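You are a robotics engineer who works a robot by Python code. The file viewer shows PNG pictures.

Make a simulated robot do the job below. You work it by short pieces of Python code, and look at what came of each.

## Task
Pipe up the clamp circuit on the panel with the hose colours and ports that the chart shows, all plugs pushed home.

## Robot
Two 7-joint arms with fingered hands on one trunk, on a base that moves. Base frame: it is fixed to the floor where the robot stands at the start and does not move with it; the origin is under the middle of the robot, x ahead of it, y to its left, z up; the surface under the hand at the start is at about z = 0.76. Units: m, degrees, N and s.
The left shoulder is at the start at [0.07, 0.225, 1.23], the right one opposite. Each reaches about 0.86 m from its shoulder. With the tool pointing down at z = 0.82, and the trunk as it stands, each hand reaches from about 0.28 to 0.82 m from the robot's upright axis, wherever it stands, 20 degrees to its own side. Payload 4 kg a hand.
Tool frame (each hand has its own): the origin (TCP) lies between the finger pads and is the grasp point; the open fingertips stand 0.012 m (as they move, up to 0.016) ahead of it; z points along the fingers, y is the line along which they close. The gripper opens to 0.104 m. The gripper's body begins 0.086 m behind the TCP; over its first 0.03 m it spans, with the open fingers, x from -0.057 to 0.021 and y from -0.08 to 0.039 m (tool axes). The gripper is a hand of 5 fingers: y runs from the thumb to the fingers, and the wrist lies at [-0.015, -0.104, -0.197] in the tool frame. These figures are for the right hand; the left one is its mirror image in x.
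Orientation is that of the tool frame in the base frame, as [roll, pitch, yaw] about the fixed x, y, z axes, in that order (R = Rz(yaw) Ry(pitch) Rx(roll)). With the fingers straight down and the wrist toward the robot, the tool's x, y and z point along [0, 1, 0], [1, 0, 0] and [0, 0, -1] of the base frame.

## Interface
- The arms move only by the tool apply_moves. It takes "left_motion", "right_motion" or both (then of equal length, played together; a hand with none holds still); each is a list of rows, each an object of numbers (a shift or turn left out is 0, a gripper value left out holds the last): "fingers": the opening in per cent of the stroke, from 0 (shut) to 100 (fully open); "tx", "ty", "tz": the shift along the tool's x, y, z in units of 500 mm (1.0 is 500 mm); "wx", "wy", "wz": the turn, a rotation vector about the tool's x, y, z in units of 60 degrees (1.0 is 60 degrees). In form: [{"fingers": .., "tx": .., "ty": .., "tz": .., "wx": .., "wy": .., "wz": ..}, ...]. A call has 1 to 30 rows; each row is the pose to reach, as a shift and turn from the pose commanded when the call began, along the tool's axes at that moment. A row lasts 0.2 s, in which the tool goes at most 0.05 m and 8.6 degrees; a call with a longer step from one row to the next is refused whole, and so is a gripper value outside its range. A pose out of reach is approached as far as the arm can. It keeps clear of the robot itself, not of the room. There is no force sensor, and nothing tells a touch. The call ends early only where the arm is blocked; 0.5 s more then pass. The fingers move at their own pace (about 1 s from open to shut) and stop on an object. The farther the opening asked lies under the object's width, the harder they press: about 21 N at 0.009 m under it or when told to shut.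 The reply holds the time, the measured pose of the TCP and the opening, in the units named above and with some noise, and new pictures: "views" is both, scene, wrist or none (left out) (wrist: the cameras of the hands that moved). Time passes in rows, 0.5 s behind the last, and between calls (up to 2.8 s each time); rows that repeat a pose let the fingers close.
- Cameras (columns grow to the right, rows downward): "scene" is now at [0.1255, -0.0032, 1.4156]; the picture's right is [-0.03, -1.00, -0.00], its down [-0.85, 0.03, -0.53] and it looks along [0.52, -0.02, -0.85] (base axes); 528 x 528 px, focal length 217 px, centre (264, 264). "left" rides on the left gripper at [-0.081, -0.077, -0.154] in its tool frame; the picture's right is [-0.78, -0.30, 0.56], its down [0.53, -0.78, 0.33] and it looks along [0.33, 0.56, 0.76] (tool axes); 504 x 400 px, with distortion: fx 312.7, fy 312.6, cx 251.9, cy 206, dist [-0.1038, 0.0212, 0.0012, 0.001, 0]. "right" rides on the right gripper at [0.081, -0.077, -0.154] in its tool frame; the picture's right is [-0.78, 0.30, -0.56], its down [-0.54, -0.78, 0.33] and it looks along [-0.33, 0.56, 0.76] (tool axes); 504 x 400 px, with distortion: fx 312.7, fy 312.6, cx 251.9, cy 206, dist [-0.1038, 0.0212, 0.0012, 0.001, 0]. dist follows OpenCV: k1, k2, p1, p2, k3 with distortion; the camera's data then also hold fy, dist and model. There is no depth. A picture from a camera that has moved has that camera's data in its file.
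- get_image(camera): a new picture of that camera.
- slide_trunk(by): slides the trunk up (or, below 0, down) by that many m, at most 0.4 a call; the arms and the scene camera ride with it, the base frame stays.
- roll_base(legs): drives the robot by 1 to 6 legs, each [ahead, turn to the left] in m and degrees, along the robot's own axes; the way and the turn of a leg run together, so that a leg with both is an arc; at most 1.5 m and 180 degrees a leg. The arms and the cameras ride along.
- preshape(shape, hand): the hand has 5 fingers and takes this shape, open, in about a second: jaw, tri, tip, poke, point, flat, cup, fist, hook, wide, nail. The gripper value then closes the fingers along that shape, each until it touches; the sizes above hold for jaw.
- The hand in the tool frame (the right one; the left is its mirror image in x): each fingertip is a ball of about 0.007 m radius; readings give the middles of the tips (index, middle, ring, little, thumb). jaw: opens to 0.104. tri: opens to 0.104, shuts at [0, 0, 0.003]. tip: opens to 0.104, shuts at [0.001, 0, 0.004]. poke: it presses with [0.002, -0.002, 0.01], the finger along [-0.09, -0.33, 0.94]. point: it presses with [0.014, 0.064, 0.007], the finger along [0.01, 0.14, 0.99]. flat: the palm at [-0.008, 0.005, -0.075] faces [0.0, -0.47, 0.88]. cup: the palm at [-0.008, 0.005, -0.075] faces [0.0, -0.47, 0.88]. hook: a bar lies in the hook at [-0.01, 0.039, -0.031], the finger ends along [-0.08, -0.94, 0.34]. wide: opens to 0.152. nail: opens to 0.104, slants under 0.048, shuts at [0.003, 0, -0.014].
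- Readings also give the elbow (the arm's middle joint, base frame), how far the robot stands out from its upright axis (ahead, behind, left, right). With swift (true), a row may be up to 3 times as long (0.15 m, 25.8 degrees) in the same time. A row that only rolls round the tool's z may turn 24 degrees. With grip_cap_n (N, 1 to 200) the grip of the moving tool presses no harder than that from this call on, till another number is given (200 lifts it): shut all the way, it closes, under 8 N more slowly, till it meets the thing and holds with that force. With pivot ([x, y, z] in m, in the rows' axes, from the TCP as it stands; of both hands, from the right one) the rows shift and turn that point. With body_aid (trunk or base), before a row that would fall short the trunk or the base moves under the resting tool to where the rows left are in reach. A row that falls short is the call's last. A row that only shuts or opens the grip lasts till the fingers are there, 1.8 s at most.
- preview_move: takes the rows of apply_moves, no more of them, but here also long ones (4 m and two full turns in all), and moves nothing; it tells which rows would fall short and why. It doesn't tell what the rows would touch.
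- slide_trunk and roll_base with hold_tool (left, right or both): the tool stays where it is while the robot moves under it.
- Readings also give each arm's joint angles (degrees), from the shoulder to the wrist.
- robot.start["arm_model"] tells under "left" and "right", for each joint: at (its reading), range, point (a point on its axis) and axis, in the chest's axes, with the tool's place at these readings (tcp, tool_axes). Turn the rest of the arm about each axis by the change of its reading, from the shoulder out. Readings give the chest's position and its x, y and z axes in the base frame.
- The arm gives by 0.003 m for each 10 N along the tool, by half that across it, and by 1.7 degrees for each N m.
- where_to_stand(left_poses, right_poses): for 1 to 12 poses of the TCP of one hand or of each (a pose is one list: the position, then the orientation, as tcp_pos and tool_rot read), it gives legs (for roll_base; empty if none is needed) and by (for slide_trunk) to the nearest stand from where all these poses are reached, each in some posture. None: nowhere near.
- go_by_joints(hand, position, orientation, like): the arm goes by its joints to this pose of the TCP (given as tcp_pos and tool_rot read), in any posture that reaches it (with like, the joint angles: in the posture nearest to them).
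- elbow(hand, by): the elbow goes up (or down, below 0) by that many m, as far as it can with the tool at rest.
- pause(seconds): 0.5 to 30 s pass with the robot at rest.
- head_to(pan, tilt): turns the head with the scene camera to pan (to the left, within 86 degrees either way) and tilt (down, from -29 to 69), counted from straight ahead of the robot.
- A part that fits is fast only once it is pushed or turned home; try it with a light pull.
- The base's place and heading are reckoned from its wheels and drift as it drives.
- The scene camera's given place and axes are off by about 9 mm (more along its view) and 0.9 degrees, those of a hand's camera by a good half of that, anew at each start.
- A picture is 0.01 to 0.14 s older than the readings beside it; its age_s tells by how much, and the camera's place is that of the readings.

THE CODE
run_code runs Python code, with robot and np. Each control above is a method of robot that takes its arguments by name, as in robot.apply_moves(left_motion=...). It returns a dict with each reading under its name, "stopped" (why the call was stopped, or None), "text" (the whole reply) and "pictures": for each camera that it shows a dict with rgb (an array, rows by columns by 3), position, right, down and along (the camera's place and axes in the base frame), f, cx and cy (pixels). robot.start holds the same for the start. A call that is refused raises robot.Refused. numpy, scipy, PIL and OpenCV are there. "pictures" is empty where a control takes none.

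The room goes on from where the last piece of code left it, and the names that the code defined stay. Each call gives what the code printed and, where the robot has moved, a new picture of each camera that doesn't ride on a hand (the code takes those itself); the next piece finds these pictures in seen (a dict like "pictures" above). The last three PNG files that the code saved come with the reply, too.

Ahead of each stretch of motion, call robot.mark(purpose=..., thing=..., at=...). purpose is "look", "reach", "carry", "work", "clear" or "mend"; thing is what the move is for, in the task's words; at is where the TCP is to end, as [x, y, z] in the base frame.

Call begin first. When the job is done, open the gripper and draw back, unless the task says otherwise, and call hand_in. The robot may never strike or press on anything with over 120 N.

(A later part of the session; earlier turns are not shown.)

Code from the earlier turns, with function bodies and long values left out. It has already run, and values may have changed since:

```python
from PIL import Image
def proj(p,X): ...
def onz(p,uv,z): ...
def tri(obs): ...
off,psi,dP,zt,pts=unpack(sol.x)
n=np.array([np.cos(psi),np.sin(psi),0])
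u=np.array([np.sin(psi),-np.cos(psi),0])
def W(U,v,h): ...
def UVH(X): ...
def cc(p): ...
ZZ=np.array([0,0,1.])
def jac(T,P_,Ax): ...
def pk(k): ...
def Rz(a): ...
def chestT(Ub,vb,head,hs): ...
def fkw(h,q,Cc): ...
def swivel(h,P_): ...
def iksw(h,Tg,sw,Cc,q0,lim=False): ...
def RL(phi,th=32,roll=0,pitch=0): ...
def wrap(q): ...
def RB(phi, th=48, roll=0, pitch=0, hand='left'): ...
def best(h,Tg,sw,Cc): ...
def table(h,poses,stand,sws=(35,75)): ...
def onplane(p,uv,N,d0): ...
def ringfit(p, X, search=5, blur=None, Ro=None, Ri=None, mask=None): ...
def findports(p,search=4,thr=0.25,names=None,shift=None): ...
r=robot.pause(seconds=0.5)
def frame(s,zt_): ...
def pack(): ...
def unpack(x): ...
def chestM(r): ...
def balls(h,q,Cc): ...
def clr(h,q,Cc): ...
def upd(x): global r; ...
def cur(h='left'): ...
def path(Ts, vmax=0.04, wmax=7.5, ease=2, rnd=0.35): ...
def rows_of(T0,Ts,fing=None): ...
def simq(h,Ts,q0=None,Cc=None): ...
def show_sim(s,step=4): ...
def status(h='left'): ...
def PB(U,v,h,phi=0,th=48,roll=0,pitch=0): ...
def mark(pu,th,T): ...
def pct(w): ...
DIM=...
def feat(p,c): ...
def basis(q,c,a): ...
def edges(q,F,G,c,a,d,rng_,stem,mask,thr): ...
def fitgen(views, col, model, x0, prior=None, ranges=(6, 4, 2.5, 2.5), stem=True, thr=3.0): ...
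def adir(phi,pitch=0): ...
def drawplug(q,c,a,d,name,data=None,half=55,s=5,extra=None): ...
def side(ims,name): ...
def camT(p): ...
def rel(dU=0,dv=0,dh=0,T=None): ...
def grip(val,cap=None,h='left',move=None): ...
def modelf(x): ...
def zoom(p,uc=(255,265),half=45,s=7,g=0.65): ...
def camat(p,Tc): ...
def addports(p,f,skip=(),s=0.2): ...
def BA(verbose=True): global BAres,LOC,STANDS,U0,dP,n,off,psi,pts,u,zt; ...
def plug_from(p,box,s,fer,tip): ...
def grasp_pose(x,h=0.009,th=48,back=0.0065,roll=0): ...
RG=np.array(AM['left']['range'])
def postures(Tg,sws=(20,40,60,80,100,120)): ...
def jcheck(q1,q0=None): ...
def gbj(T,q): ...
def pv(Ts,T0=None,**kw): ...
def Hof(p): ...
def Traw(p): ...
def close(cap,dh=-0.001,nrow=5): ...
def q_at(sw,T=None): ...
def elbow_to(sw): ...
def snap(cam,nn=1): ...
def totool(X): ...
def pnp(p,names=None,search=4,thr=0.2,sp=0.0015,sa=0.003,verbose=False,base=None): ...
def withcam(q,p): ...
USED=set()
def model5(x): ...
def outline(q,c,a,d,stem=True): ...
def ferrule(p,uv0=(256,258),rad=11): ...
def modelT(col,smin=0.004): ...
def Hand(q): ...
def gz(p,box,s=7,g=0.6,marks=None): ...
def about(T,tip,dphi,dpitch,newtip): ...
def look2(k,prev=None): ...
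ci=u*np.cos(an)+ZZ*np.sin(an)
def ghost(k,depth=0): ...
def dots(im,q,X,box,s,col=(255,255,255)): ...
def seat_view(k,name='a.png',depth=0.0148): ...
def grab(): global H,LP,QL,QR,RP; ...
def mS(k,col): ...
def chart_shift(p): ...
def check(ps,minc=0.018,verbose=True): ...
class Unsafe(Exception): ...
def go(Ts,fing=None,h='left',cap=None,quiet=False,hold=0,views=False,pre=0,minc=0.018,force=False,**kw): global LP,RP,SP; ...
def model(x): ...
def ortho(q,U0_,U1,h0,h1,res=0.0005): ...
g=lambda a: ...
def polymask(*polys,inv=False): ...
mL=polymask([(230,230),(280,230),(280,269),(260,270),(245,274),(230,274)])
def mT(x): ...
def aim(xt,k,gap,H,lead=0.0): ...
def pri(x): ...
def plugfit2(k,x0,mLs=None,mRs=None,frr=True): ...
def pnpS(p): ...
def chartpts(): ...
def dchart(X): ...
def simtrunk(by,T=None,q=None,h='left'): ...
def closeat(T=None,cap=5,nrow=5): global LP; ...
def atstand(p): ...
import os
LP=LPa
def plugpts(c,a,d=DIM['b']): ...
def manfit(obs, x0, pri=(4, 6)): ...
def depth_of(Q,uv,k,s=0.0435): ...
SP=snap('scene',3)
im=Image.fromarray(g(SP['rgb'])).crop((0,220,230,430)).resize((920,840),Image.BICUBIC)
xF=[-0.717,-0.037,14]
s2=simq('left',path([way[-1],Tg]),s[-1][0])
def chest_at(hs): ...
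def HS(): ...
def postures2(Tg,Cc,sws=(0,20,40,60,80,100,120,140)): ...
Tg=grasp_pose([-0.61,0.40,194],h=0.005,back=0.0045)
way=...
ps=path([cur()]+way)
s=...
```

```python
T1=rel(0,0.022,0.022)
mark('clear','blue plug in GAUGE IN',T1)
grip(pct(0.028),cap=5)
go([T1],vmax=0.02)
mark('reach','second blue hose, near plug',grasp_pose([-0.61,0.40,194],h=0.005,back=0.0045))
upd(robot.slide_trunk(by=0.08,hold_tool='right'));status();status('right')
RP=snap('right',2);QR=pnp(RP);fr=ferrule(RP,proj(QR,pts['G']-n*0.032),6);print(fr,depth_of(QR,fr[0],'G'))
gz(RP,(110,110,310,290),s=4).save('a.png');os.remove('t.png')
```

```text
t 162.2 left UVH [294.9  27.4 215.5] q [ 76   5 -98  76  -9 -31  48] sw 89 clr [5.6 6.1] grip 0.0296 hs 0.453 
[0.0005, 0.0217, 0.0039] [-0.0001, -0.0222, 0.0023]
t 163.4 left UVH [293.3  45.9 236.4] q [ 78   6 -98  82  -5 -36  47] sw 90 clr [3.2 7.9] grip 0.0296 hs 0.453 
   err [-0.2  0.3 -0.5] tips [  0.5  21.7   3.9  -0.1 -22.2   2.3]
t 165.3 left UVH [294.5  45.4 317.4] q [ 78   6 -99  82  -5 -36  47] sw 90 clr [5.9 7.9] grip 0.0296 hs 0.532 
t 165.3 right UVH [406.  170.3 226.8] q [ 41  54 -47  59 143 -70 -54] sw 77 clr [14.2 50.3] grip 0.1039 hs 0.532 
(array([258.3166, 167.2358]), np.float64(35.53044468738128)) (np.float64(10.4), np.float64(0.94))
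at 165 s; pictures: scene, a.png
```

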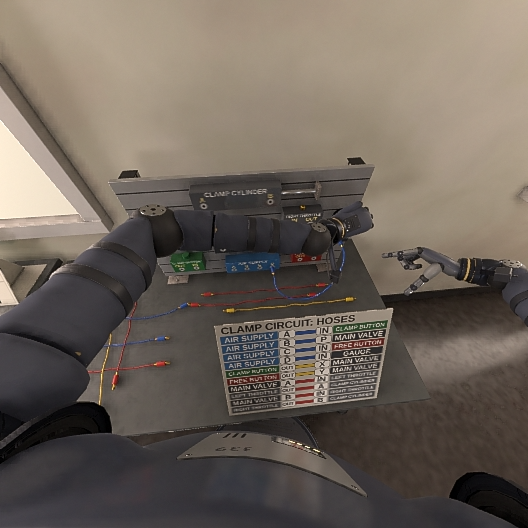

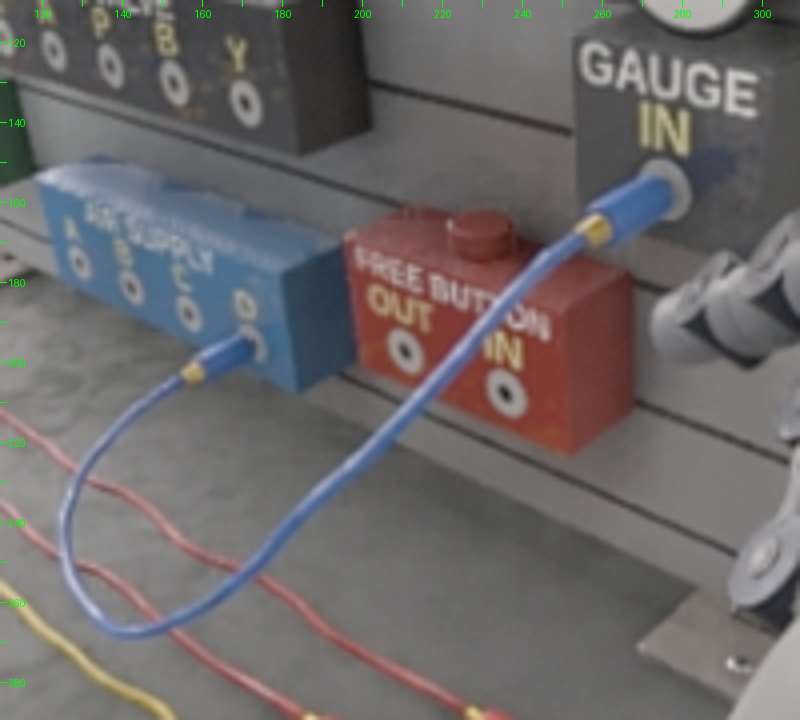

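```python
xN=[-0.61,0.40,194]
Tg=grasp_pose(xN,h=0.005,back=0.0045)
way=[PB(-0.05,0.06,0.31,5,48,5),PB(-0.3,0.12,0.26,55,48,0),PB(-0.52,0.26,0.15,135,48,0),rel(0,-0.015,0.05,Tg)]
ps=path([cur()]+way,vmax=0.048,wmax=8.3);print(len(ps));s=simq('left',ps);show_sim(s,5)
if check(ps):
    go(way,fing=pct(0.024),views=True,vmax=0.048,wmax=8.3)
    Image.fromarray(g(LP['rgb'])).resize((1008,800),Image.BICUBIC).save('a.png')
```

```text
32
   0 [  79    8 -100   85   -3  -37   47] True [6.1 8. ] sw 91
   5 [  91   40 -110  118    7  -43   37] True [7.  9.4] sw 102
   10 [  93   68 -119  137    6  -62   37] True [ 7.4 13.5] sw 103
   15 [  85   78 -123  139    4  -90   56] True [ 8.1 17. ] sw 107
   20 [  77   79 -122  127   21 -104   84] True [13.7 18.8] sw 114
   25 [  70   81 -121  105   48  -97  102] True [ 26.4 100. ] sw 126
   30 [  58   78 -123   76   80  -82  106] True [ 32.9 100. ] sw 146
   31 [  57   77 -123   74   83  -81  105] True [ 32.8 100. ] sw 148
check True ik True min clr [6.1 8. ] at 0 / 32 end [  57   77 -123   74   83  -81  105] sw 148
t 172.6 left UVH [-609.5  384.1   53.4] q [  54   77 -120   74   82  -80  106] sw 148 clr [ 33. 100.] grip 0.0231 hs 0.535 
   err [ 1.6  3.5 -1.6] tips [ -0.4  19.    3.9   0.  -20.9   3.2]
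at 173 s; pictures: scene, a.png
```

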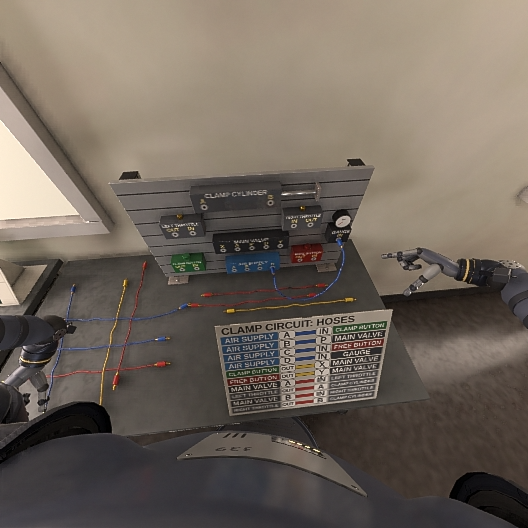

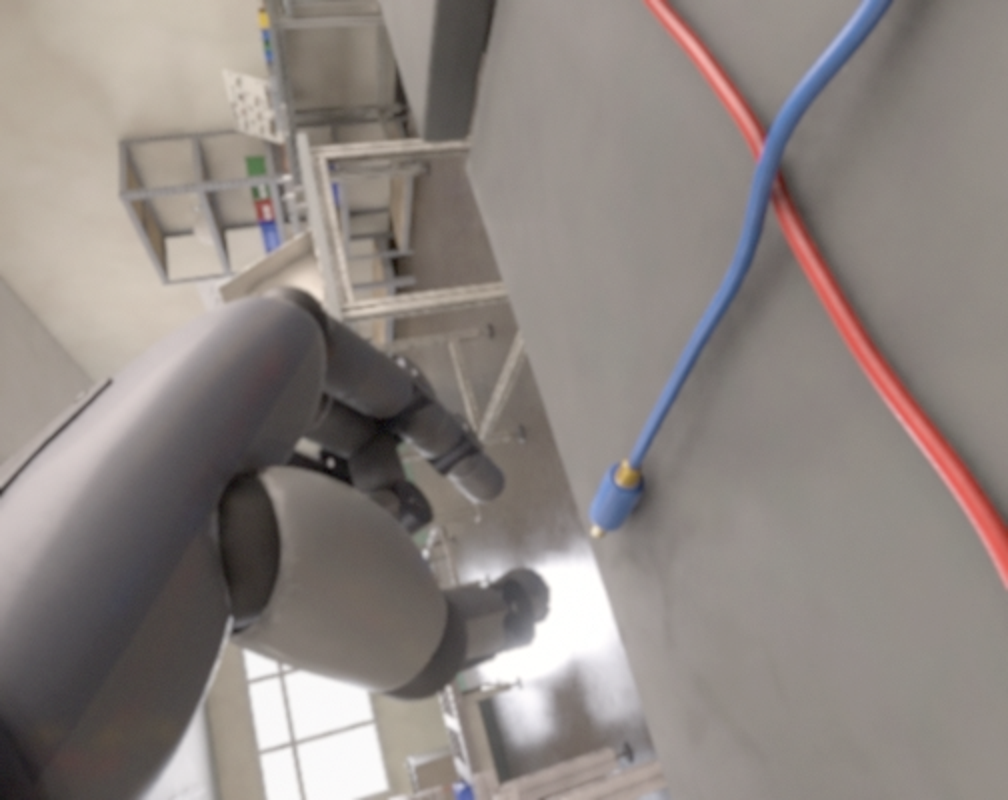

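```python
LP=snap('left',3);QL=cc(LP);COL='b'
def plug0(Q,fer,tip,h=0.0055):
    A=UVH(onz(Q,fer,zt+h));B=UVH(onz(Q,tip,zt+h));d=B-A;e=d/np.linalg.norm(d)
    return np.r_[((A+e*0.0165)*0.5+(B-e*0.026)*0.5)[:2],np.degrees(np.arctan2(-d[0],-d[1]))],np.linalg.norm(d)
x0,L=plug0(QL,(313.5,237),(299,266));print(x0,L)
res=fitgen([(QL,None,None)],COL,model,x0);x=res[0];print(x,res[1:3] if np.size(res[1])<10 else '')
def showfit(P,Q,c,a,half=32,s=9):
    cc_=proj(Q,c);b=(int(cc_[0])-half,int(cc_[1])-half,int(cc_[0])+half,int(cc_[1])+half)
    im=dots(gz(P,b,s=s),Q,plugpts(c,a),b,s);os.remove('t.png');return im
c,a,d=model(x);i1=showfit(LP,QL,c,a)
def model5c(x): return W(x[0],x[1],x[3]),adir(x[2],x[4]),DIM['b']
res=fitgen([(QL,None,None)],COL,model5c,np.r_[x,0.005,0],prior=lambda x:np.r_[(x[3]-0.0055)/0.002,x[4]/4]);x5=res[0];print(x5)
c,a,d=model5c(x5);i2=showfit(LP,QL,c,a)
SP=snap('scene',3);i3=showfit(SP,cc(SP),c,a,half=18,s=16)
side([i1,i2,i3],'a.png')
```

```text
[  -0.6163    0.4045 -165.3766] 0.04150081052185161
[  -0.617     0.4055 -165.488 ] (array([0.0001, 0.0003, 0.6796]), np.float64(0.44861761113951976))
[  -0.6166    0.4001 -163.1967    0.0068    3.1686]
at 173 s; pictures: a.png
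```

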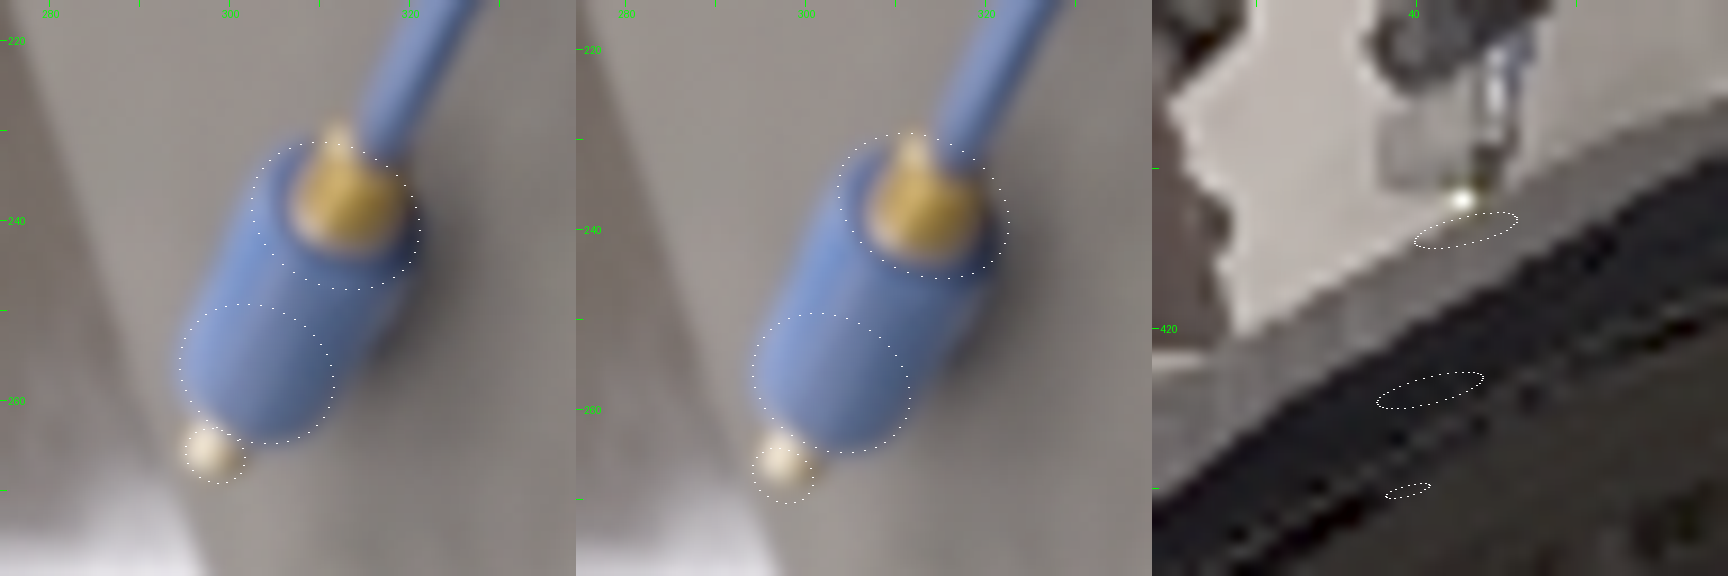

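```python
xN=[-0.6168,0.402,195.5]
Tg=grasp_pose(xN,h=0.0055,back=0.0045)
mark('reach','second blue hose, near plug',Tg)
go([rel(0,0,0.02,Tg),Tg],views=True,vmax=0.015)
LP=snap('left',3);QL=cc(LP)
def tool_of(X,T=None):
    T=cur() if T is None else T;return np.round((X-T[:3,3])@T[:3,:3]*1000,1)
def inhand(c,a,T=None):
    # plug centre relative to the pinch: along plug, right, up (mm)
    T=cur() if T is None else T;tp=np.array(r['left_fingertips'])[[0,4]].mean(0);P=T[:3,3]+T[:3,:3]@tp;a0=np.array([a[0],a[1],0]);a0/=np.linalg.norm(a0);d=c-P
    return np.round(np.array([d@a0,d@np.cross(a0,ZZ),d[2]])*1000,1)
res=fitgen([(QL,mL,None)],COL,model5c,np.r_[xN,0.006,0],prior=lambda x:np.r_[(x[3]-0.0055)/0.003,x[4]/4],stem=False);x5=res[0];print(x5)
c,a,d=model5c(x5);print(inhand(c,a));i2=showfit(LP,QL,c,a,half=40,s=8)
c0,a0,d=model(xN);i1=showfit(LP,QL,c0,a0,half=40,s=8);print(inhand(c0,a0))
side([i1,i2],'a.png')
```

```text
t 174.1 left UVH [-620.6  397.8    7.4] q [  45   69 -120   61   90  -74  102] sw 158 clr [32.4 35.6] grip 0.0235 hs 0.537 
   err [-2.6  0.1  1.9] tips [ -0.4  19.    3.9   0.6 -20.    2.3]
[ -0.6125   0.3935 195.3341   0.0085  -0.7367]
[-4.3 -8.4  3. ]
[ 2.7 -2.  -0.5]
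at 174 s; pictures: scene, a.png
```

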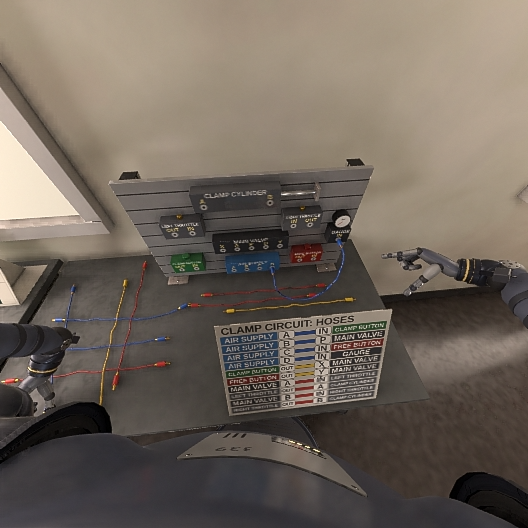

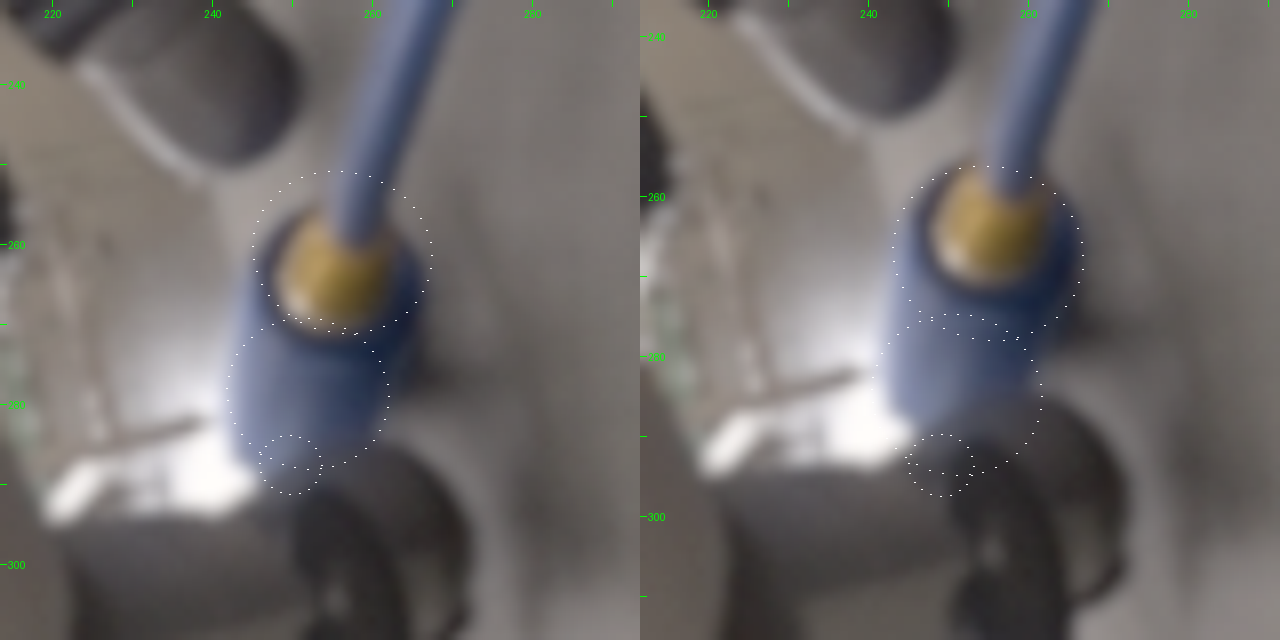

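```python
a0=adir(195.5);rt=np.cross(a0,ZZ)
T=cur().copy();T[:3,3]+=-0.0035*rt+0.0012*ZZ
closeat(T,cap=5,nrow=5)
print(ferrule(LP,(256,260),11))
gz(LP,(215,220,300,305),s=7).save('a.png');os.remove('t.png')
# plan of the lift
lift=[rel(0,0,0.03),PB(-0.635,0.30,0.17,185,48,0,25),PB(-0.66,0.16,0.36,140,48,0,50),PB(-0.63,0.10,0.47,95,48,0,60)]
s=simq('left',path([cur()]+lift));show_sim(s,3)
```

```text
t 175.5 left UVH [-616.9  398.3    9.5] q [  45   69 -120   62   89  -74  103] sw 157 clr [32.5 35.5] grip 0.0 hs 0.536 
tips [ -0.7   9.8   4.7   1.1 -13.1   3.5]
(array([254.1134, 258.913 ]), np.float64(148.65304681453642))
   0 [  47   71 -120   65   87  -76  104] True [32.8 36.9] sw 155
   3 [  59   72 -120   63   81  -96   88] True [32.9 34.8] sw 142
   5 [  66   68 -121   57   74 -108   73] True [32.5 33.4] sw 137
   6 [  71   67 -123   59   68 -112   68] True [ 32.5 100. ] sw 135
   9 [  92   64 -145   69   55 -113   57] False [ 32.9 100. ] sw 138
   12 [ 103   70 -145   82   28 -113   38] False [ 33.3 100. ] sw 128
   15 [ 114   82 -145   99   -2 -112   22] True [ 33.3 100. ] sw 114
   18 [ 123   98 -141  111  -25  -93    5] True [ 33.3 100. ] sw 98
   19 [ 123  100 -139  112  -26  -90    3] True [ 33.3 100. ] sw 96
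at 175 s; pictures: scene, a.png
```

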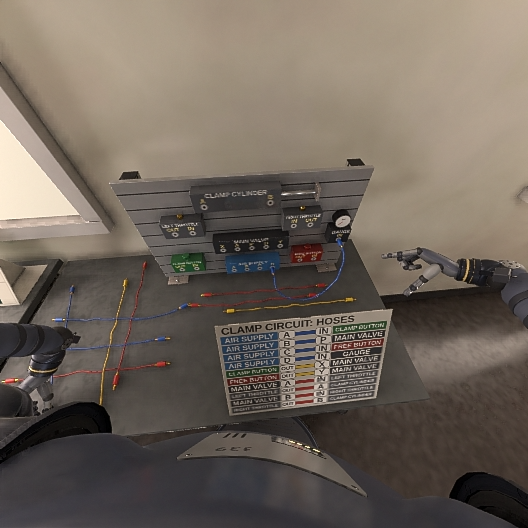

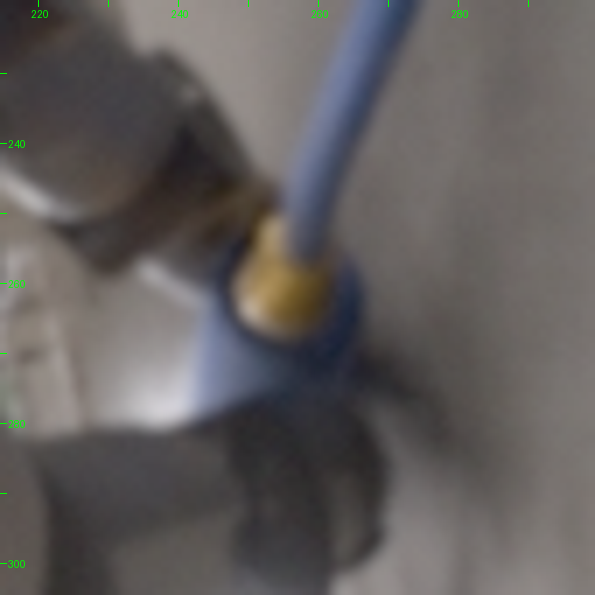

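```python
lift=[rel(0,0,0.03),PB(-0.60,0.30,0.15,150,48,0,5),PB(-0.585,0.18,0.30,90,48,0,28),PB(-0.57,0.10,0.45,45,48,0,55),PB(-0.44,0.085,0.48,20,48,0,55)]
down=[PB(-0.34,0.085,0.40,10,48,0,45),PB(-0.17,0.062,0.25,0,48,5,15),PB(-0.06,0.056,0.13,0,48,5,3),PB(0.024,0.052,0.09,0,48,0,0)]
ps=path([cur()]+lift);s=simq('left',ps);show_sim(s,3);print()
ps2=path([lift[-1]]+down);s2=simq('left',ps2,s[-1][0]);show_sim(s2,2)
print(r['left_gripper'] if 'left_gripper' in r else [k for k in r])
```

```text
0 [  48   72 -120   66   87  -76  105] True [32.8 37. ] sw 155
   3 [  60   80 -121   85   66  -87  104] True [ 33.3 100. ] sw 140
   6 [  68   85 -120   99   47  -96   95] True [ 31.6 100. ] sw 129
   9 [  72   87 -119  110   29 -103   81] True [ 27.8 100. ] sw 123
   12 [  73   92 -118  119    9 -104   64] True [ 26.2 100. ] sw 119
   15 [  73  100 -115  125   -9  -93   46] True [ 27.3 100. ] sw 117
   18 [  71  109 -111  128  -28  -77   39] True [ 31.2 100. ] sw 117
   21 [  70  117 -106  125  -50  -57   45] True [ 33.3 100. ] sw 117
   24 [  71  121 -101  124  -76  -41   63] True [ 33.3 100. ] sw 114
   27 [ 70 120 -97 127 -90 -36  76] True [ 33.3 100. ] sw 111

   0 [ 70 119 -97 127 -90 -36  75] True [ 33.3 100. ] sw 112
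   2 [  68  114 -100  130  -88  -35   72] True [ 30. 100.] sw 114
   4 [  67  106 -103  131  -81  -33   66] True [24.3 16.2] sw 114
   6 [  66   96 -103  131  -67  -29   58] True [19.4 14.8] sw 112
   8 [  65   85 -103  127  -54  -26   51] True [15.4 13. ] sw 109
   10 [  65   73 -104  121  -43  -25   47] True [12.4 11.4] sw 107
   12 [  63   61 -107  113  -36  -29   46] True [ 8.6 10.4] sw 105
   14 [  63   48 -109  104  -29  -31   45] True [6.6 9.5] sw 102
   16 [  64   36 -112   96  -19  -34   41] True [5.2 8.9] sw 101
   17 [  65   33 -112   94  -17  -35   40] True [5.3 8.7] sw 101
['stopped', 'text', 'time', 'left_tcp_pos', 'left_tool_rot', 'left_grip_width', 'left_shape', 'left_fingertips', 'left_joint angles', 'left_elbow', 'right_tcp_pos', 'right_tool_rot', 'right_grip_width', 'right_shape', 'right_fingertips', 'right_joint angles', 'right_elbow', "left joints allow a turn about the tool's z of", 'trunk travel left (down, up)', 'robot x, y, heading', 'stands out', 'chest position', 'chest axes', 'head pan, tilt', 'pictures']
at 175 s; pictures: none, as the robot has not moved
```

```python
def tipw():
    t=np.array(r['left_fingertips']);return round(float(t[0,1]-t[4,1])*1000,1)
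def held(): return tipw()>18.5
mark('carry','second blue hose to AIR SUPPLY C',down[-1])
go(lift[:2],views=True,vmax=0.035,wmax=8);print(tipw(),ferrule(LP,(255,259),11));i1=gz(LP,(215,220,300,305),s=5)
if held():
    go(lift[2:],views=True,vmax=0.04,wmax=8);print(tipw(),ferrule(LP,(255,259),11))
i2=gz(LP,(215,220,300,305),s=5);os.remove('t.png')
side([i1,i2,Image.fromarray(g(LP['rgb']))],'a.png')
```

```text
t 177.8 left UVH [-598.5  299.2  150.2] q [  66   86 -115  103   42  -97   91] sw 126 clr [ 30.8 100. ] grip 0.0064 hs 0.536 
   err [ 1.5 -0.8  0.2] tips [ -1.2  11.6   4.8  -0.1 -11.4   2.8]
23.0 (array([256.0344, 254.4815]), np.float64(134.2947080138093))
t 182.7 left UVH [-438.7   86.2  476.1] q [ 71 120 -97 127 -91 -35  76] sw 111 clr [ 33. 100.] grip 0.0051 hs 0.533 
   err [ 1.3  1.2 -3.9] tips [ -1.2  11.6   4.8  -0.1 -11.4   2.8]
23.0 (array([261.643 , 253.9019]), np.float64(193.52316027963744))
at 183 s; pictures: scene, a.png
```

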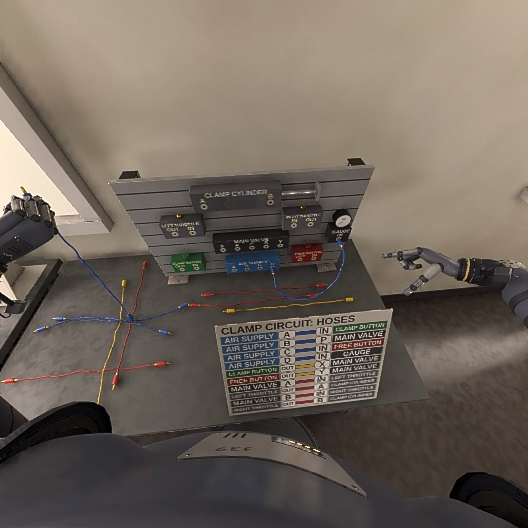

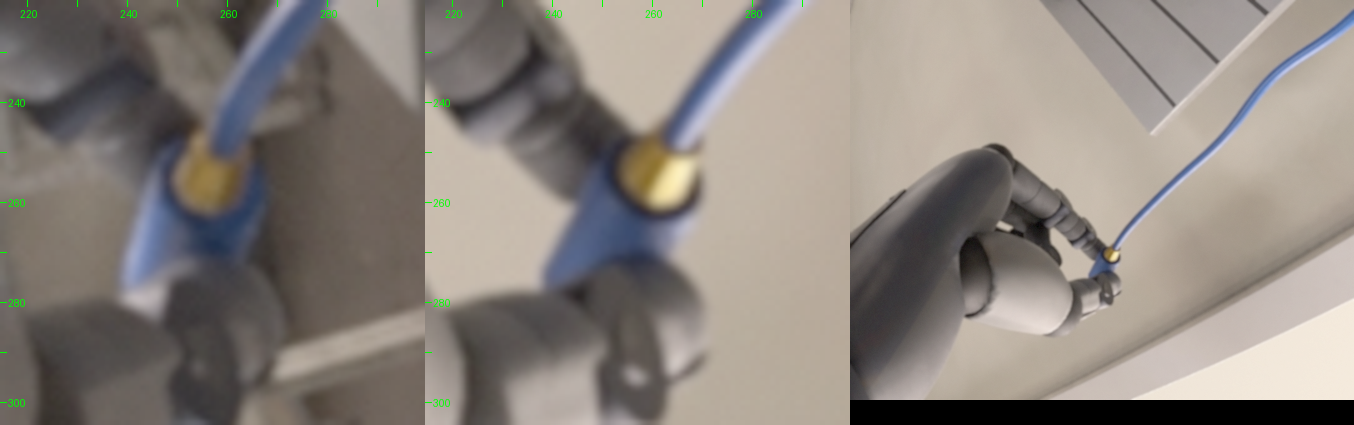

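```python
SP=snap('scene',4)
gz(SP,(20,250,220,410),s=6).save('a.png')
RP=snap('right',3)
gz(RP,(0,100,130,230),s=7).save('b.png');os.remove('t.png')
```

```text
at 183 s; pictures: a.png, b.png
```

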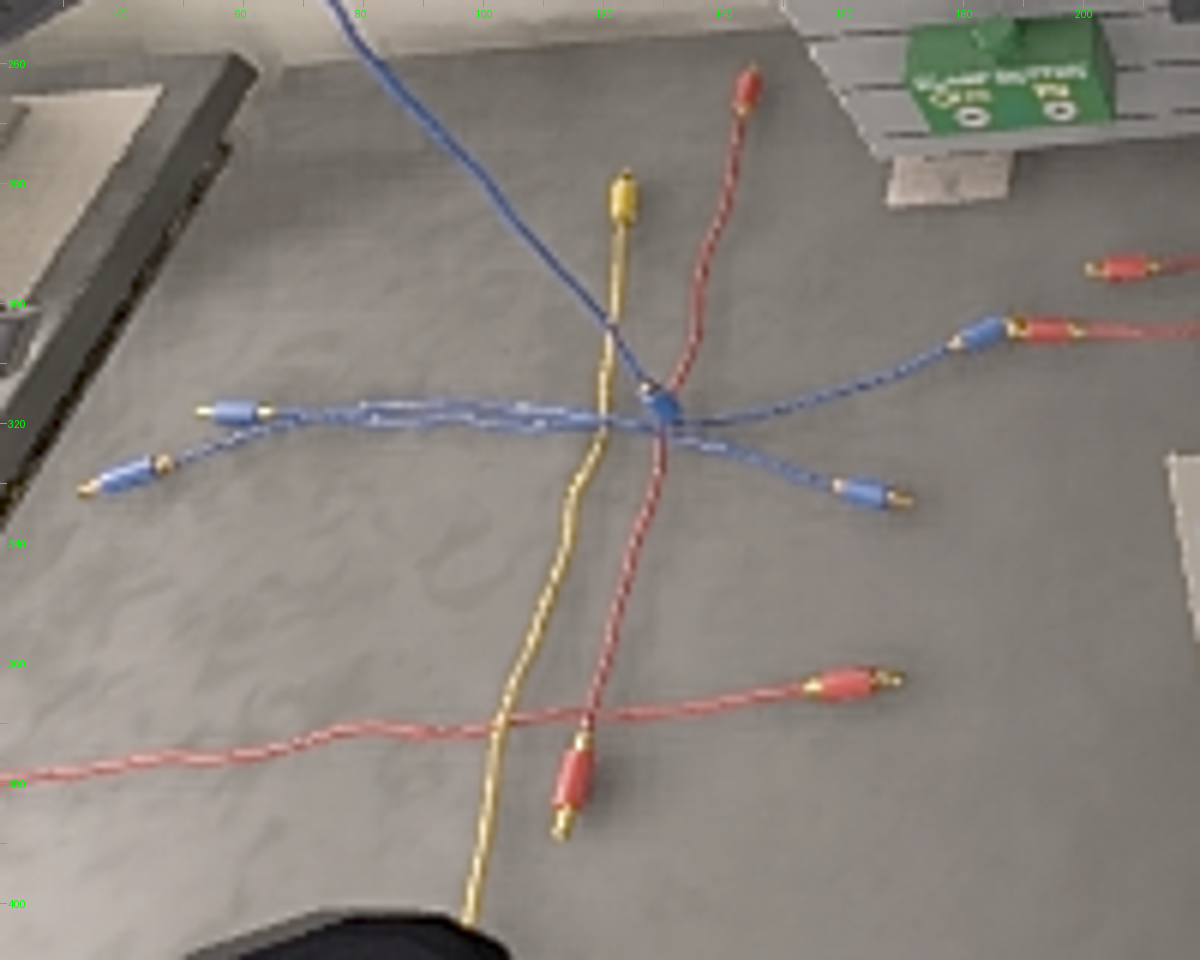

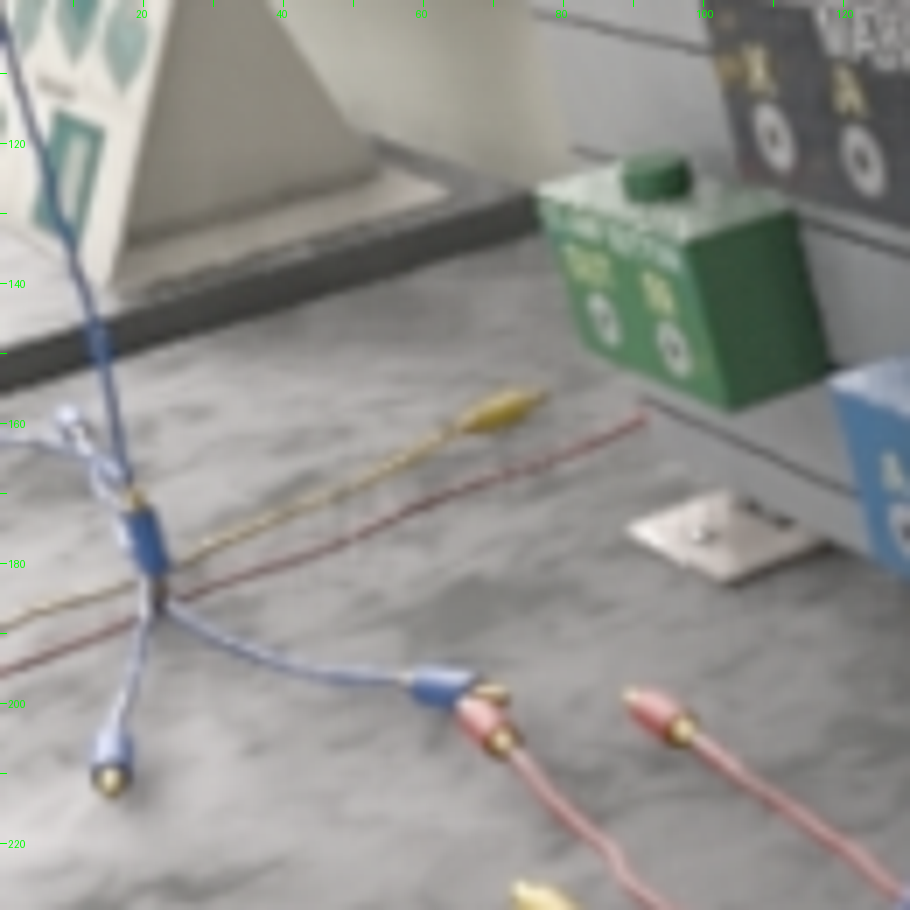

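```python
QR=pnp(RP);QS=cc(SP)
for nm,a_,b_ in [('hang body',(129.8,317),(20.3,176.5)),('hang fer',(127.5,314),(18.7,170.5)),('b3R',(163.3,331.5),(15.8,207.5)),('b2R',(182.5,305),(63.5,198)),('r2L',(192.8,304.5),(68.5,202.5)),('r1L',(206.8,294),(93.5,201.5)),('y2F',(123.3,283),(71,158))]:
    X,e=tri([(QS,a_),(QR,b_)]);print(nm,np.round(UVH(X)*1000),np.round(np.array(e)*1000,1),np.round(UVH(onz(QS,a_,zt+0.005))*1000))
for nm,a_ in [('b2L',(58.5,318)),('b3L',(41.5,328.5)),('r3R',(160,363)),('r4N',(115,379)),('cross',(129,321))]:
    print(nm,np.round(UVH(onz(QS,a_,zt+0.005))*1000))
```

```text
hang body [-443.  127.   33.] [0.9 0.9] [-460.  113.    5.]
hang fer [-443.  124.   50.] [0.3 0.3] [-472.  100.    5.]
b3R [-329.  180.    4.] [0.2 0.2] [-329.  181.    5.]
b2R [-276.   83.    4.] [0.4 0.4] [-276.   84.    5.]
r2L [-237.   86.    6.] [0.3 0.3] [-237.   86.    5.]
r1L [-187.   46.    7.] [0.3 0.3] [-188.   45.    5.]
y2F [-528.  -42.    6.] [0.9 0.9] [-529.  -42.    5.]
b2L [-718.   90.    5.]
b3L [-758.  126.    5.]
r3R [-320.  285.    5.]
r4N [-448.  318.    5.]
cross [-459.  129.    5.]
at 183 s; pictures: none, as the robot has not moved
```

```python
down=[PB(-0.40,0.09,0.50,18,48,0,55),PB(-0.345,0.095,0.49,15,48,0,55),PB(-0.26,0.09,0.43,12,48,0,50),PB(-0.14,0.075,0.31,6,48,5,28),PB(-0.05,0.06,0.18,0,48,5,5),PB(0.022,0.055,0.094,0,48,5,-5)]
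ps=path([cur()]+down,vmax=0.035,wmax=8);s=simq('left',ps);show_sim(s,3)
if check(ps):
    go(down,views=True,vmax=0.035,wmax=8);print(tipw(),ferrule(LP,(258,257),11))
    RP=snap('right',3)
    side([Image.fromarray(g(LP['rgb'])),Image.fromarray(g(RP['rgb']))],'a.png')
```

```text
0 [ 71 120 -96 129 -89 -34  74] True [ 33. 100.] sw 110
   3 [ 71 115 -95 139 -72 -35  54] True [28.6 17.6] sw 107
   6 [ 67  99 -99 142 -59 -45  36] True [20.  17.1] sw 108
   9 [  65   84 -101  138  -47  -46   32] True [12.9 15.8] sw 104
   12 [  64   70 -102  130  -36  -43   33] True [ 7.3 13.8] sw 101
   15 [  64   57 -104  117  -24  -36   34] True [ 4.4 11. ] sw 99
   16 [  64   52 -105  112  -21  -33   35] True [ 4.2 10.1] sw 99
   18 [  62   42 -105  101  -16  -31   38] True [5.6 8.9] sw 97
   20 [  61   37 -105   95  -14  -28   39] True [6.  8.3] sw 96
check True ik True min clr [4.2 8.3] at 16 / 21 end [  61   37 -105   95  -14  -28   39] sw 96
t 188.1 left UVH [22.4 51.7 95.4] q [  62   37 -106   94  -14  -28   39] sw 97 clr [6.3 8. ] grip 0.005 hs 0.534 
   err [ 0.4 -3.3  1.4] tips [ -1.2  11.6   4.8   0.4 -10.8   2.6]
22.4 (array([262.6972, 254.5835]), np.float64(127.17554796229781))
at 188 s; pictures: scene, a.png
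```

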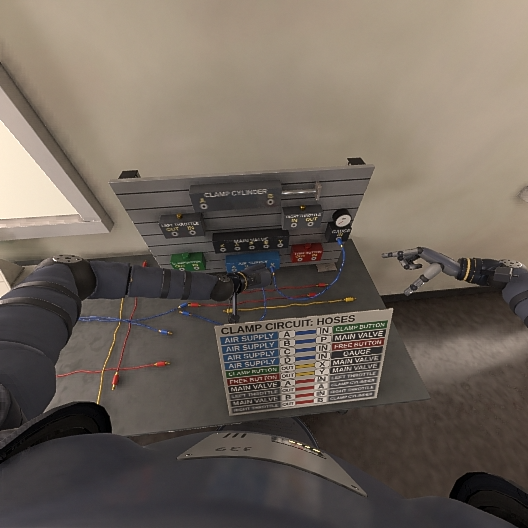

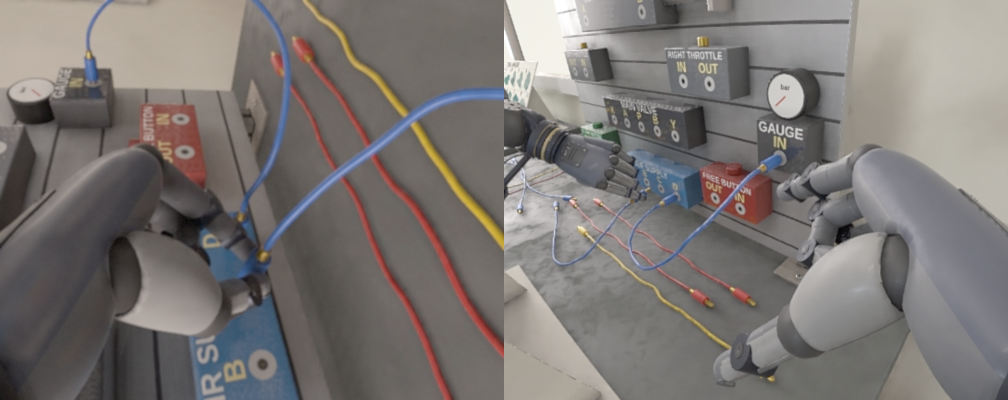

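```python
LP=snap('left',3);QL=pnp(LP,verbose=True);H=Hand(QL);QR=pnp(RP,verbose=True);print('hand',np.round(UVH(H[:3,3])*1000,1))
def look2(k,depth,sL=6,sR=12,extra=None):
    b1=(215,215,300,305);cR=proj(QR,pts[k]+n*(depth-0.02));hw=int(np.clip(0.035*312/np.linalg.norm(pts[k]-QR['position']),16,40));sR=int(270/hw)
    b2=(int(cR[0])-hw,int(cR[1])-hw,int(cR[0])+hw,int(cR[1])+hw)
    X=np.vstack([ghost(k,depth),pts[k]+n*depth+0.0026*ci[::2]]) if extra is None else extra
    i1=dots(gz(LP,b1,s=sL),QL,X,b1,sL);i2=dots(gz(RP,b2,s=sR),QR,X,b2,sR);os.remove('t.png');return [i1,i2]
side(look2('SC',-0.02,extra=pts['SC']+0.003*ci),'a.png')
```

```text
pnp left ['SB', 'FO', 'FI'] shift mm [-0.  -1.3  1.4] deg [ 0.06 -0.01 -0.02] rms 0.02
pnp right ['LO', 'LI', 'RI', 'RO', 'MX', 'MA', 'MP', 'MB', 'MY', 'SC', 'FO', 'FI'] shift mm [-0.3 -0.4 -0.5] deg [-0.04  0.11  0.03] rms 0.05
hand [22.8 50.5 96. ]
at 188 s; pictures: a.png
```

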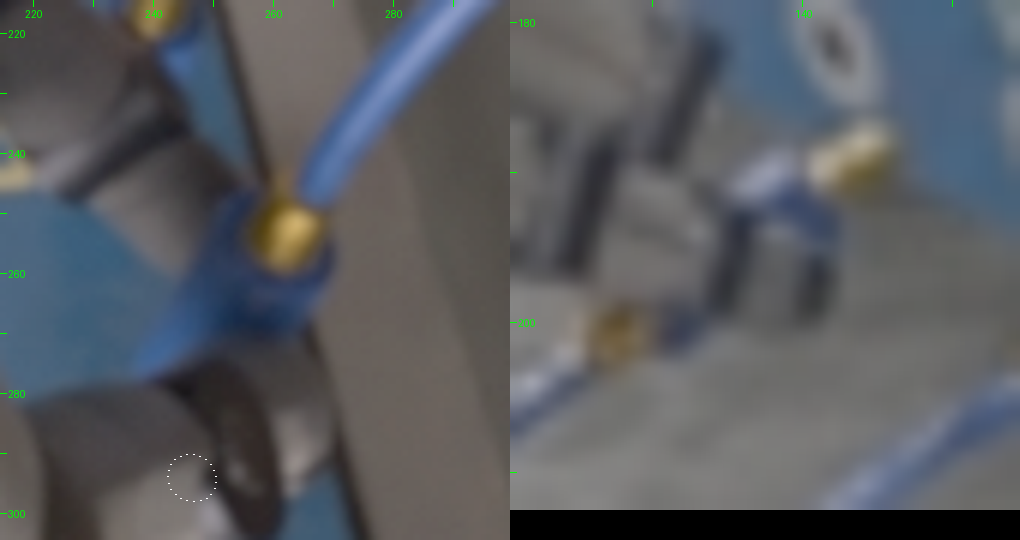

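```python
def fit3(fL,fR,stR=None,s_st=0.0074,x0=None,pri=(5,12),edges=True,phi0=0,p0=0):
    X,e=tri([(QL,fL),(QR,fR)]);Xp=UVH(X);print('ferrule',np.round(Xp*1000,1),np.round(np.array(e)*1000,2))
    x0=np.array([Xp[0],Xp[1]-0.043,Xp[2],phi0,p0],float) if x0 is None else x0
    obs=[(QL,0.0435,fL,0.7),(QR,0.0435,fR,0.4)]+([(QR,s_st,stR,0.4)] if stR is not None else [])
    xm,f=manfit(obs,x0,pri);print('points',np.round(xm[:3]*1000,1),xm[3:].round(1),f.round(1))
    if not edges: return xm
    def pr(x):
        a=adir(x[3],x[4]);t=W(*x[:3])
        return np.r_[np.concatenate([(proj(q,t-a*s)-np.array(uv))/sg for q,s,uv,sg in obs]),(x[3]-phi0)/pri[0],(x[4]-p0)/pri[1]]
    o=fitgen([(QL,mL,None)],COL,mT,xm,ranges=(4,3,2,2),prior=pr,stem=False);xe=o[0];print('edges ',np.round(xe[:3]*1000,1),xe[3:].round(1),pr(xe).round(1));return xe
xt=fit3((262.5,253.5),(127.7,201),(143.2,189))
c,a,d=mT(xt);side(look2('SC',-0.02,extra=plugpts(c,a)),'a.png');print(inhand(c,a,H))
```

```text
ferrule [23.7 61.4 88.2] [0.45 0.45]
points [21.7 18.8 97.1] [ 2.4 11.5] [ 0.5 -0.3 -0.1 -1.   0.2  0.   0.5  1. ]
edges  [20.2 18.8 95. ] [5.4 8.8] [ 0.1 -2.1  0.2 -0.6 -0.2  1.7  1.1  0.7]
[ 2.9 -0.4 -2.1]
at 188 s; pictures: a.png
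```

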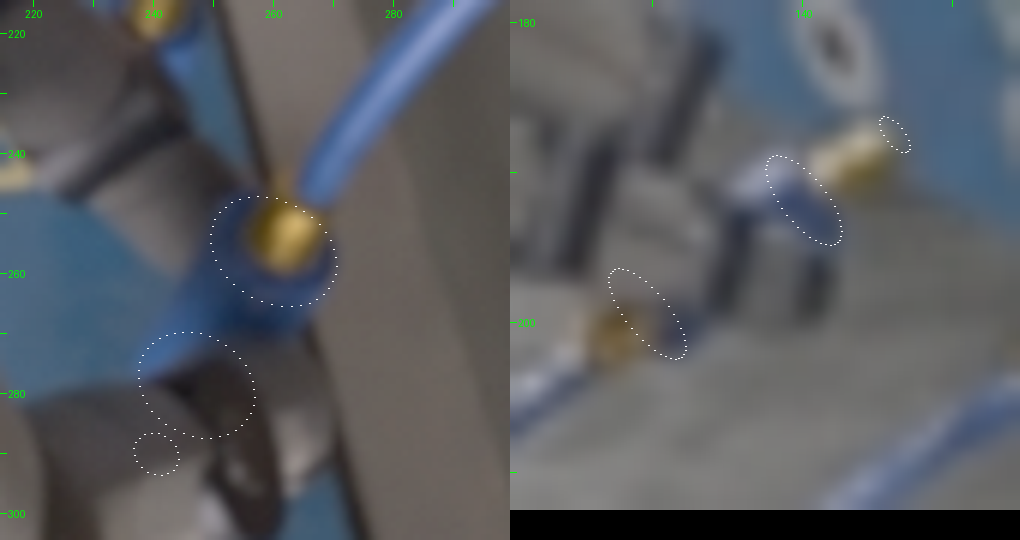

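```python
xt=np.array([0.021,0.0188,0.0962,3.5,10.5])
T=aim(xt,'SC',0.0035,H,lead=-2.5)
mark('carry','second blue hose plug to AIR SUPPLY C',T)
go([T],views=True,vmax=0.006,wmax=4)
RP=snap('right',3);LP=snap('left',2);QL=pnp(LP,verbose=True);H=Hand(QL);QR=pnp(RP)
side(look2('SC',-0.0035),'a.png');print(ferrule(LP,(262,254),11),tipw())
```

```text
t 189.6 left UVH [22.2 34.9 89.7] q [  70   35 -113   88   -1  -16   38] sw 105 clr [8.5 4.8] grip 0.006 hs 0.534 
   err [-1.2 -1.3 -0.6] tips [ -1.2  11.6   4.8  -0.8 -10.9   3.1]
pnp left ['SB', 'FO', 'FI'] shift mm [ 1.  -0.8  1.3] deg [ 0.04  0.03 -0.03] rms 0.03
(array([262.363 , 252.2676]), np.float64(124.61747999171133)) 22.5
at 190 s; pictures: scene, a.png
```

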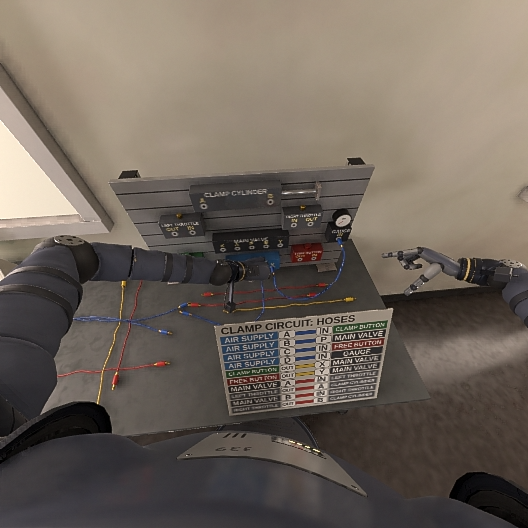

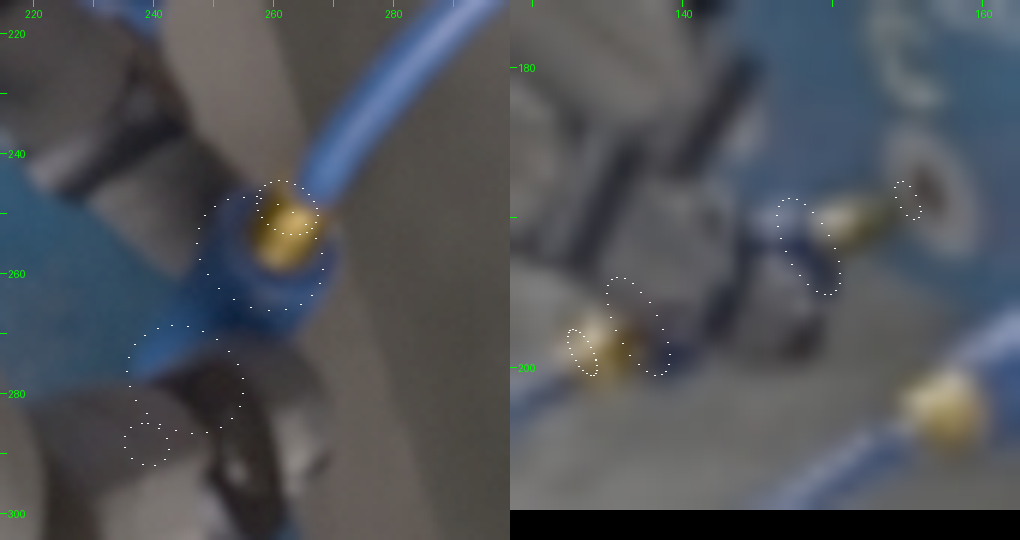

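```python
xt=fit3((262.3,252.7),(134.7,198.7),(151.5,190.5),edges=False)
dU=np.clip(0.024-xt[0],-0.001,0.001)*0.7;dh=np.clip(0.0867-xt[2],-0.0012,0.0012)*0.8
T=rel(dU,-(xt[1]+0.006),dh)
mark('work','push blue plug into AIR SUPPLY C',T)
go([T],views=True,vmax=0.004)
RP=snap('right',3);QL=pnp(LP);H=Hand(QL);QR=pnp(RP,names=[k for k in pts if k not in USED and k!='SC'])
side(look2('SC',0.005),'a.png');print(ferrule(LP,(262,254),11),tipw())
def depthR(k,rad=4,guess=0.008):
    fr=ferrule(RP,proj(QR,pts[k]+n*(guess-0.0435)),rad);return None if fr is None else (fr[0].round(1),depth_of(QR,fr[0],k))
print(depthR('SC',guess=0.005))
```

```text
ferrule [23.4 47.5 85.7] [0.02 0.02]
points [24.   4.  86.9] [-0.7  1.5] [-0.   0.   0.1  0.  -0.1  0.  -0.1  0.1]
t 190.9 left UVH [22.6 27.2 91.3] q [  70   34 -113   86   -1  -14   38] sw 106 clr [9.2 3.9] grip 0.0059 hs 0.534 
   err [0.4 2.3 1.7] tips [ -1.2  11.6   4.8  -1.6 -10.8   2.5]
(array([263.2319, 250.8296]), np.float64(130.2637359536256)) 22.4
(array([139.2, 197.8]), (np.float64(4.0), np.float64(1.33)))
at 191 s; pictures: scene, a.png
```

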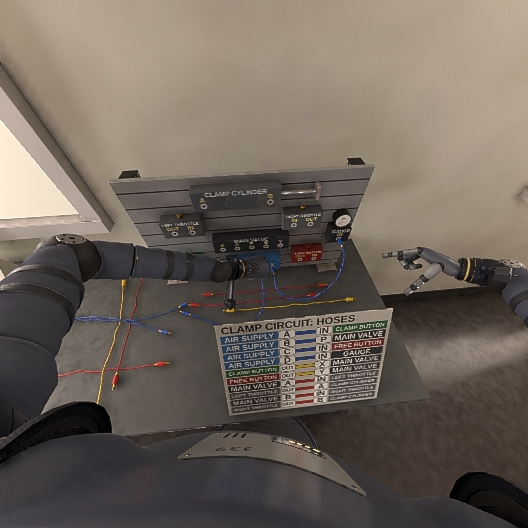

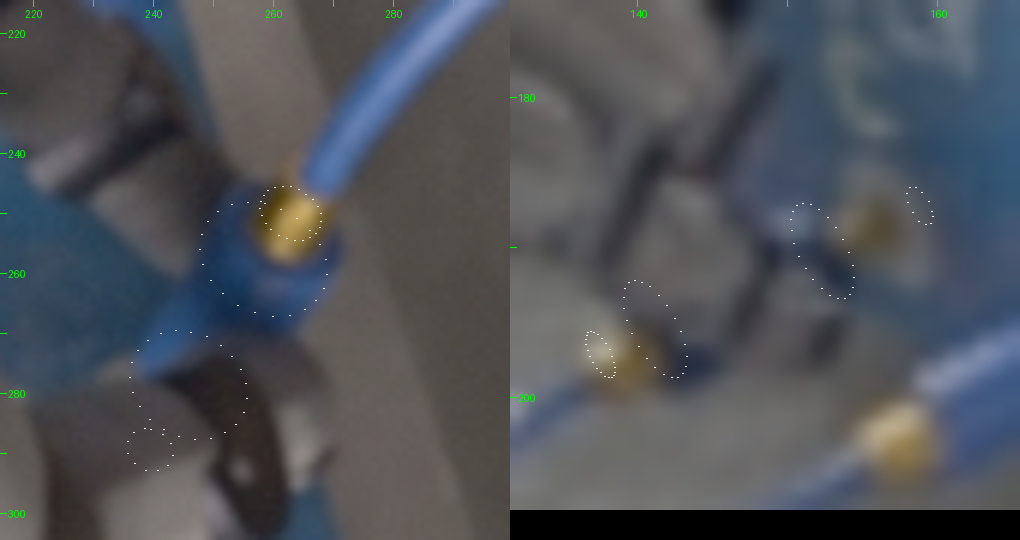

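```python
def pinchP(T=None):
    T=cur() if T is None else T;return T[:3,3]+T[:3,:3]@np.array(r['left_fingertips'])[[0,4]].mean(0)
def pushT(d,dp=0,dU=0,dh=0):
    P=pinchP();return about(cur(),P,0,dp,P+n*d+u*dU+ZZ*dh)
T=pushT(0.0125,6,0,-0.0005)
go([T],views=True,vmax=0.004,wmax=3,cap=200,fing=0,pre=1)
RP=snap('right',3);QL=pnp(LP);H=Hand(QL);QR=pnp(RP,names=[k for k in pts if k not in USED and k!='SC'])
side(look2('SC',0.0105),'a.png');print(ferrule(LP,(262,252),11),tipw());print(depthR('SC',guess=0.01))
```

```text
t 192.5 left UVH [24.2 20.8 91.2] q [  65   35 -107   86   -8  -16   36] sw 100 clr [10.   4.2] grip 0.0054 hs 0.534 
   err [1.6 5.7 0.5] tips [ -1.1  10.5   3.9  -2.2 -10.7   2.7]
(array([266.8337, 247.5235]), np.float64(147.33670368860282)) 21.2
(array([142.7, 198.8]), (np.float64(8.1), np.float64(3.2)))
at 192 s; pictures: scene, a.png
```

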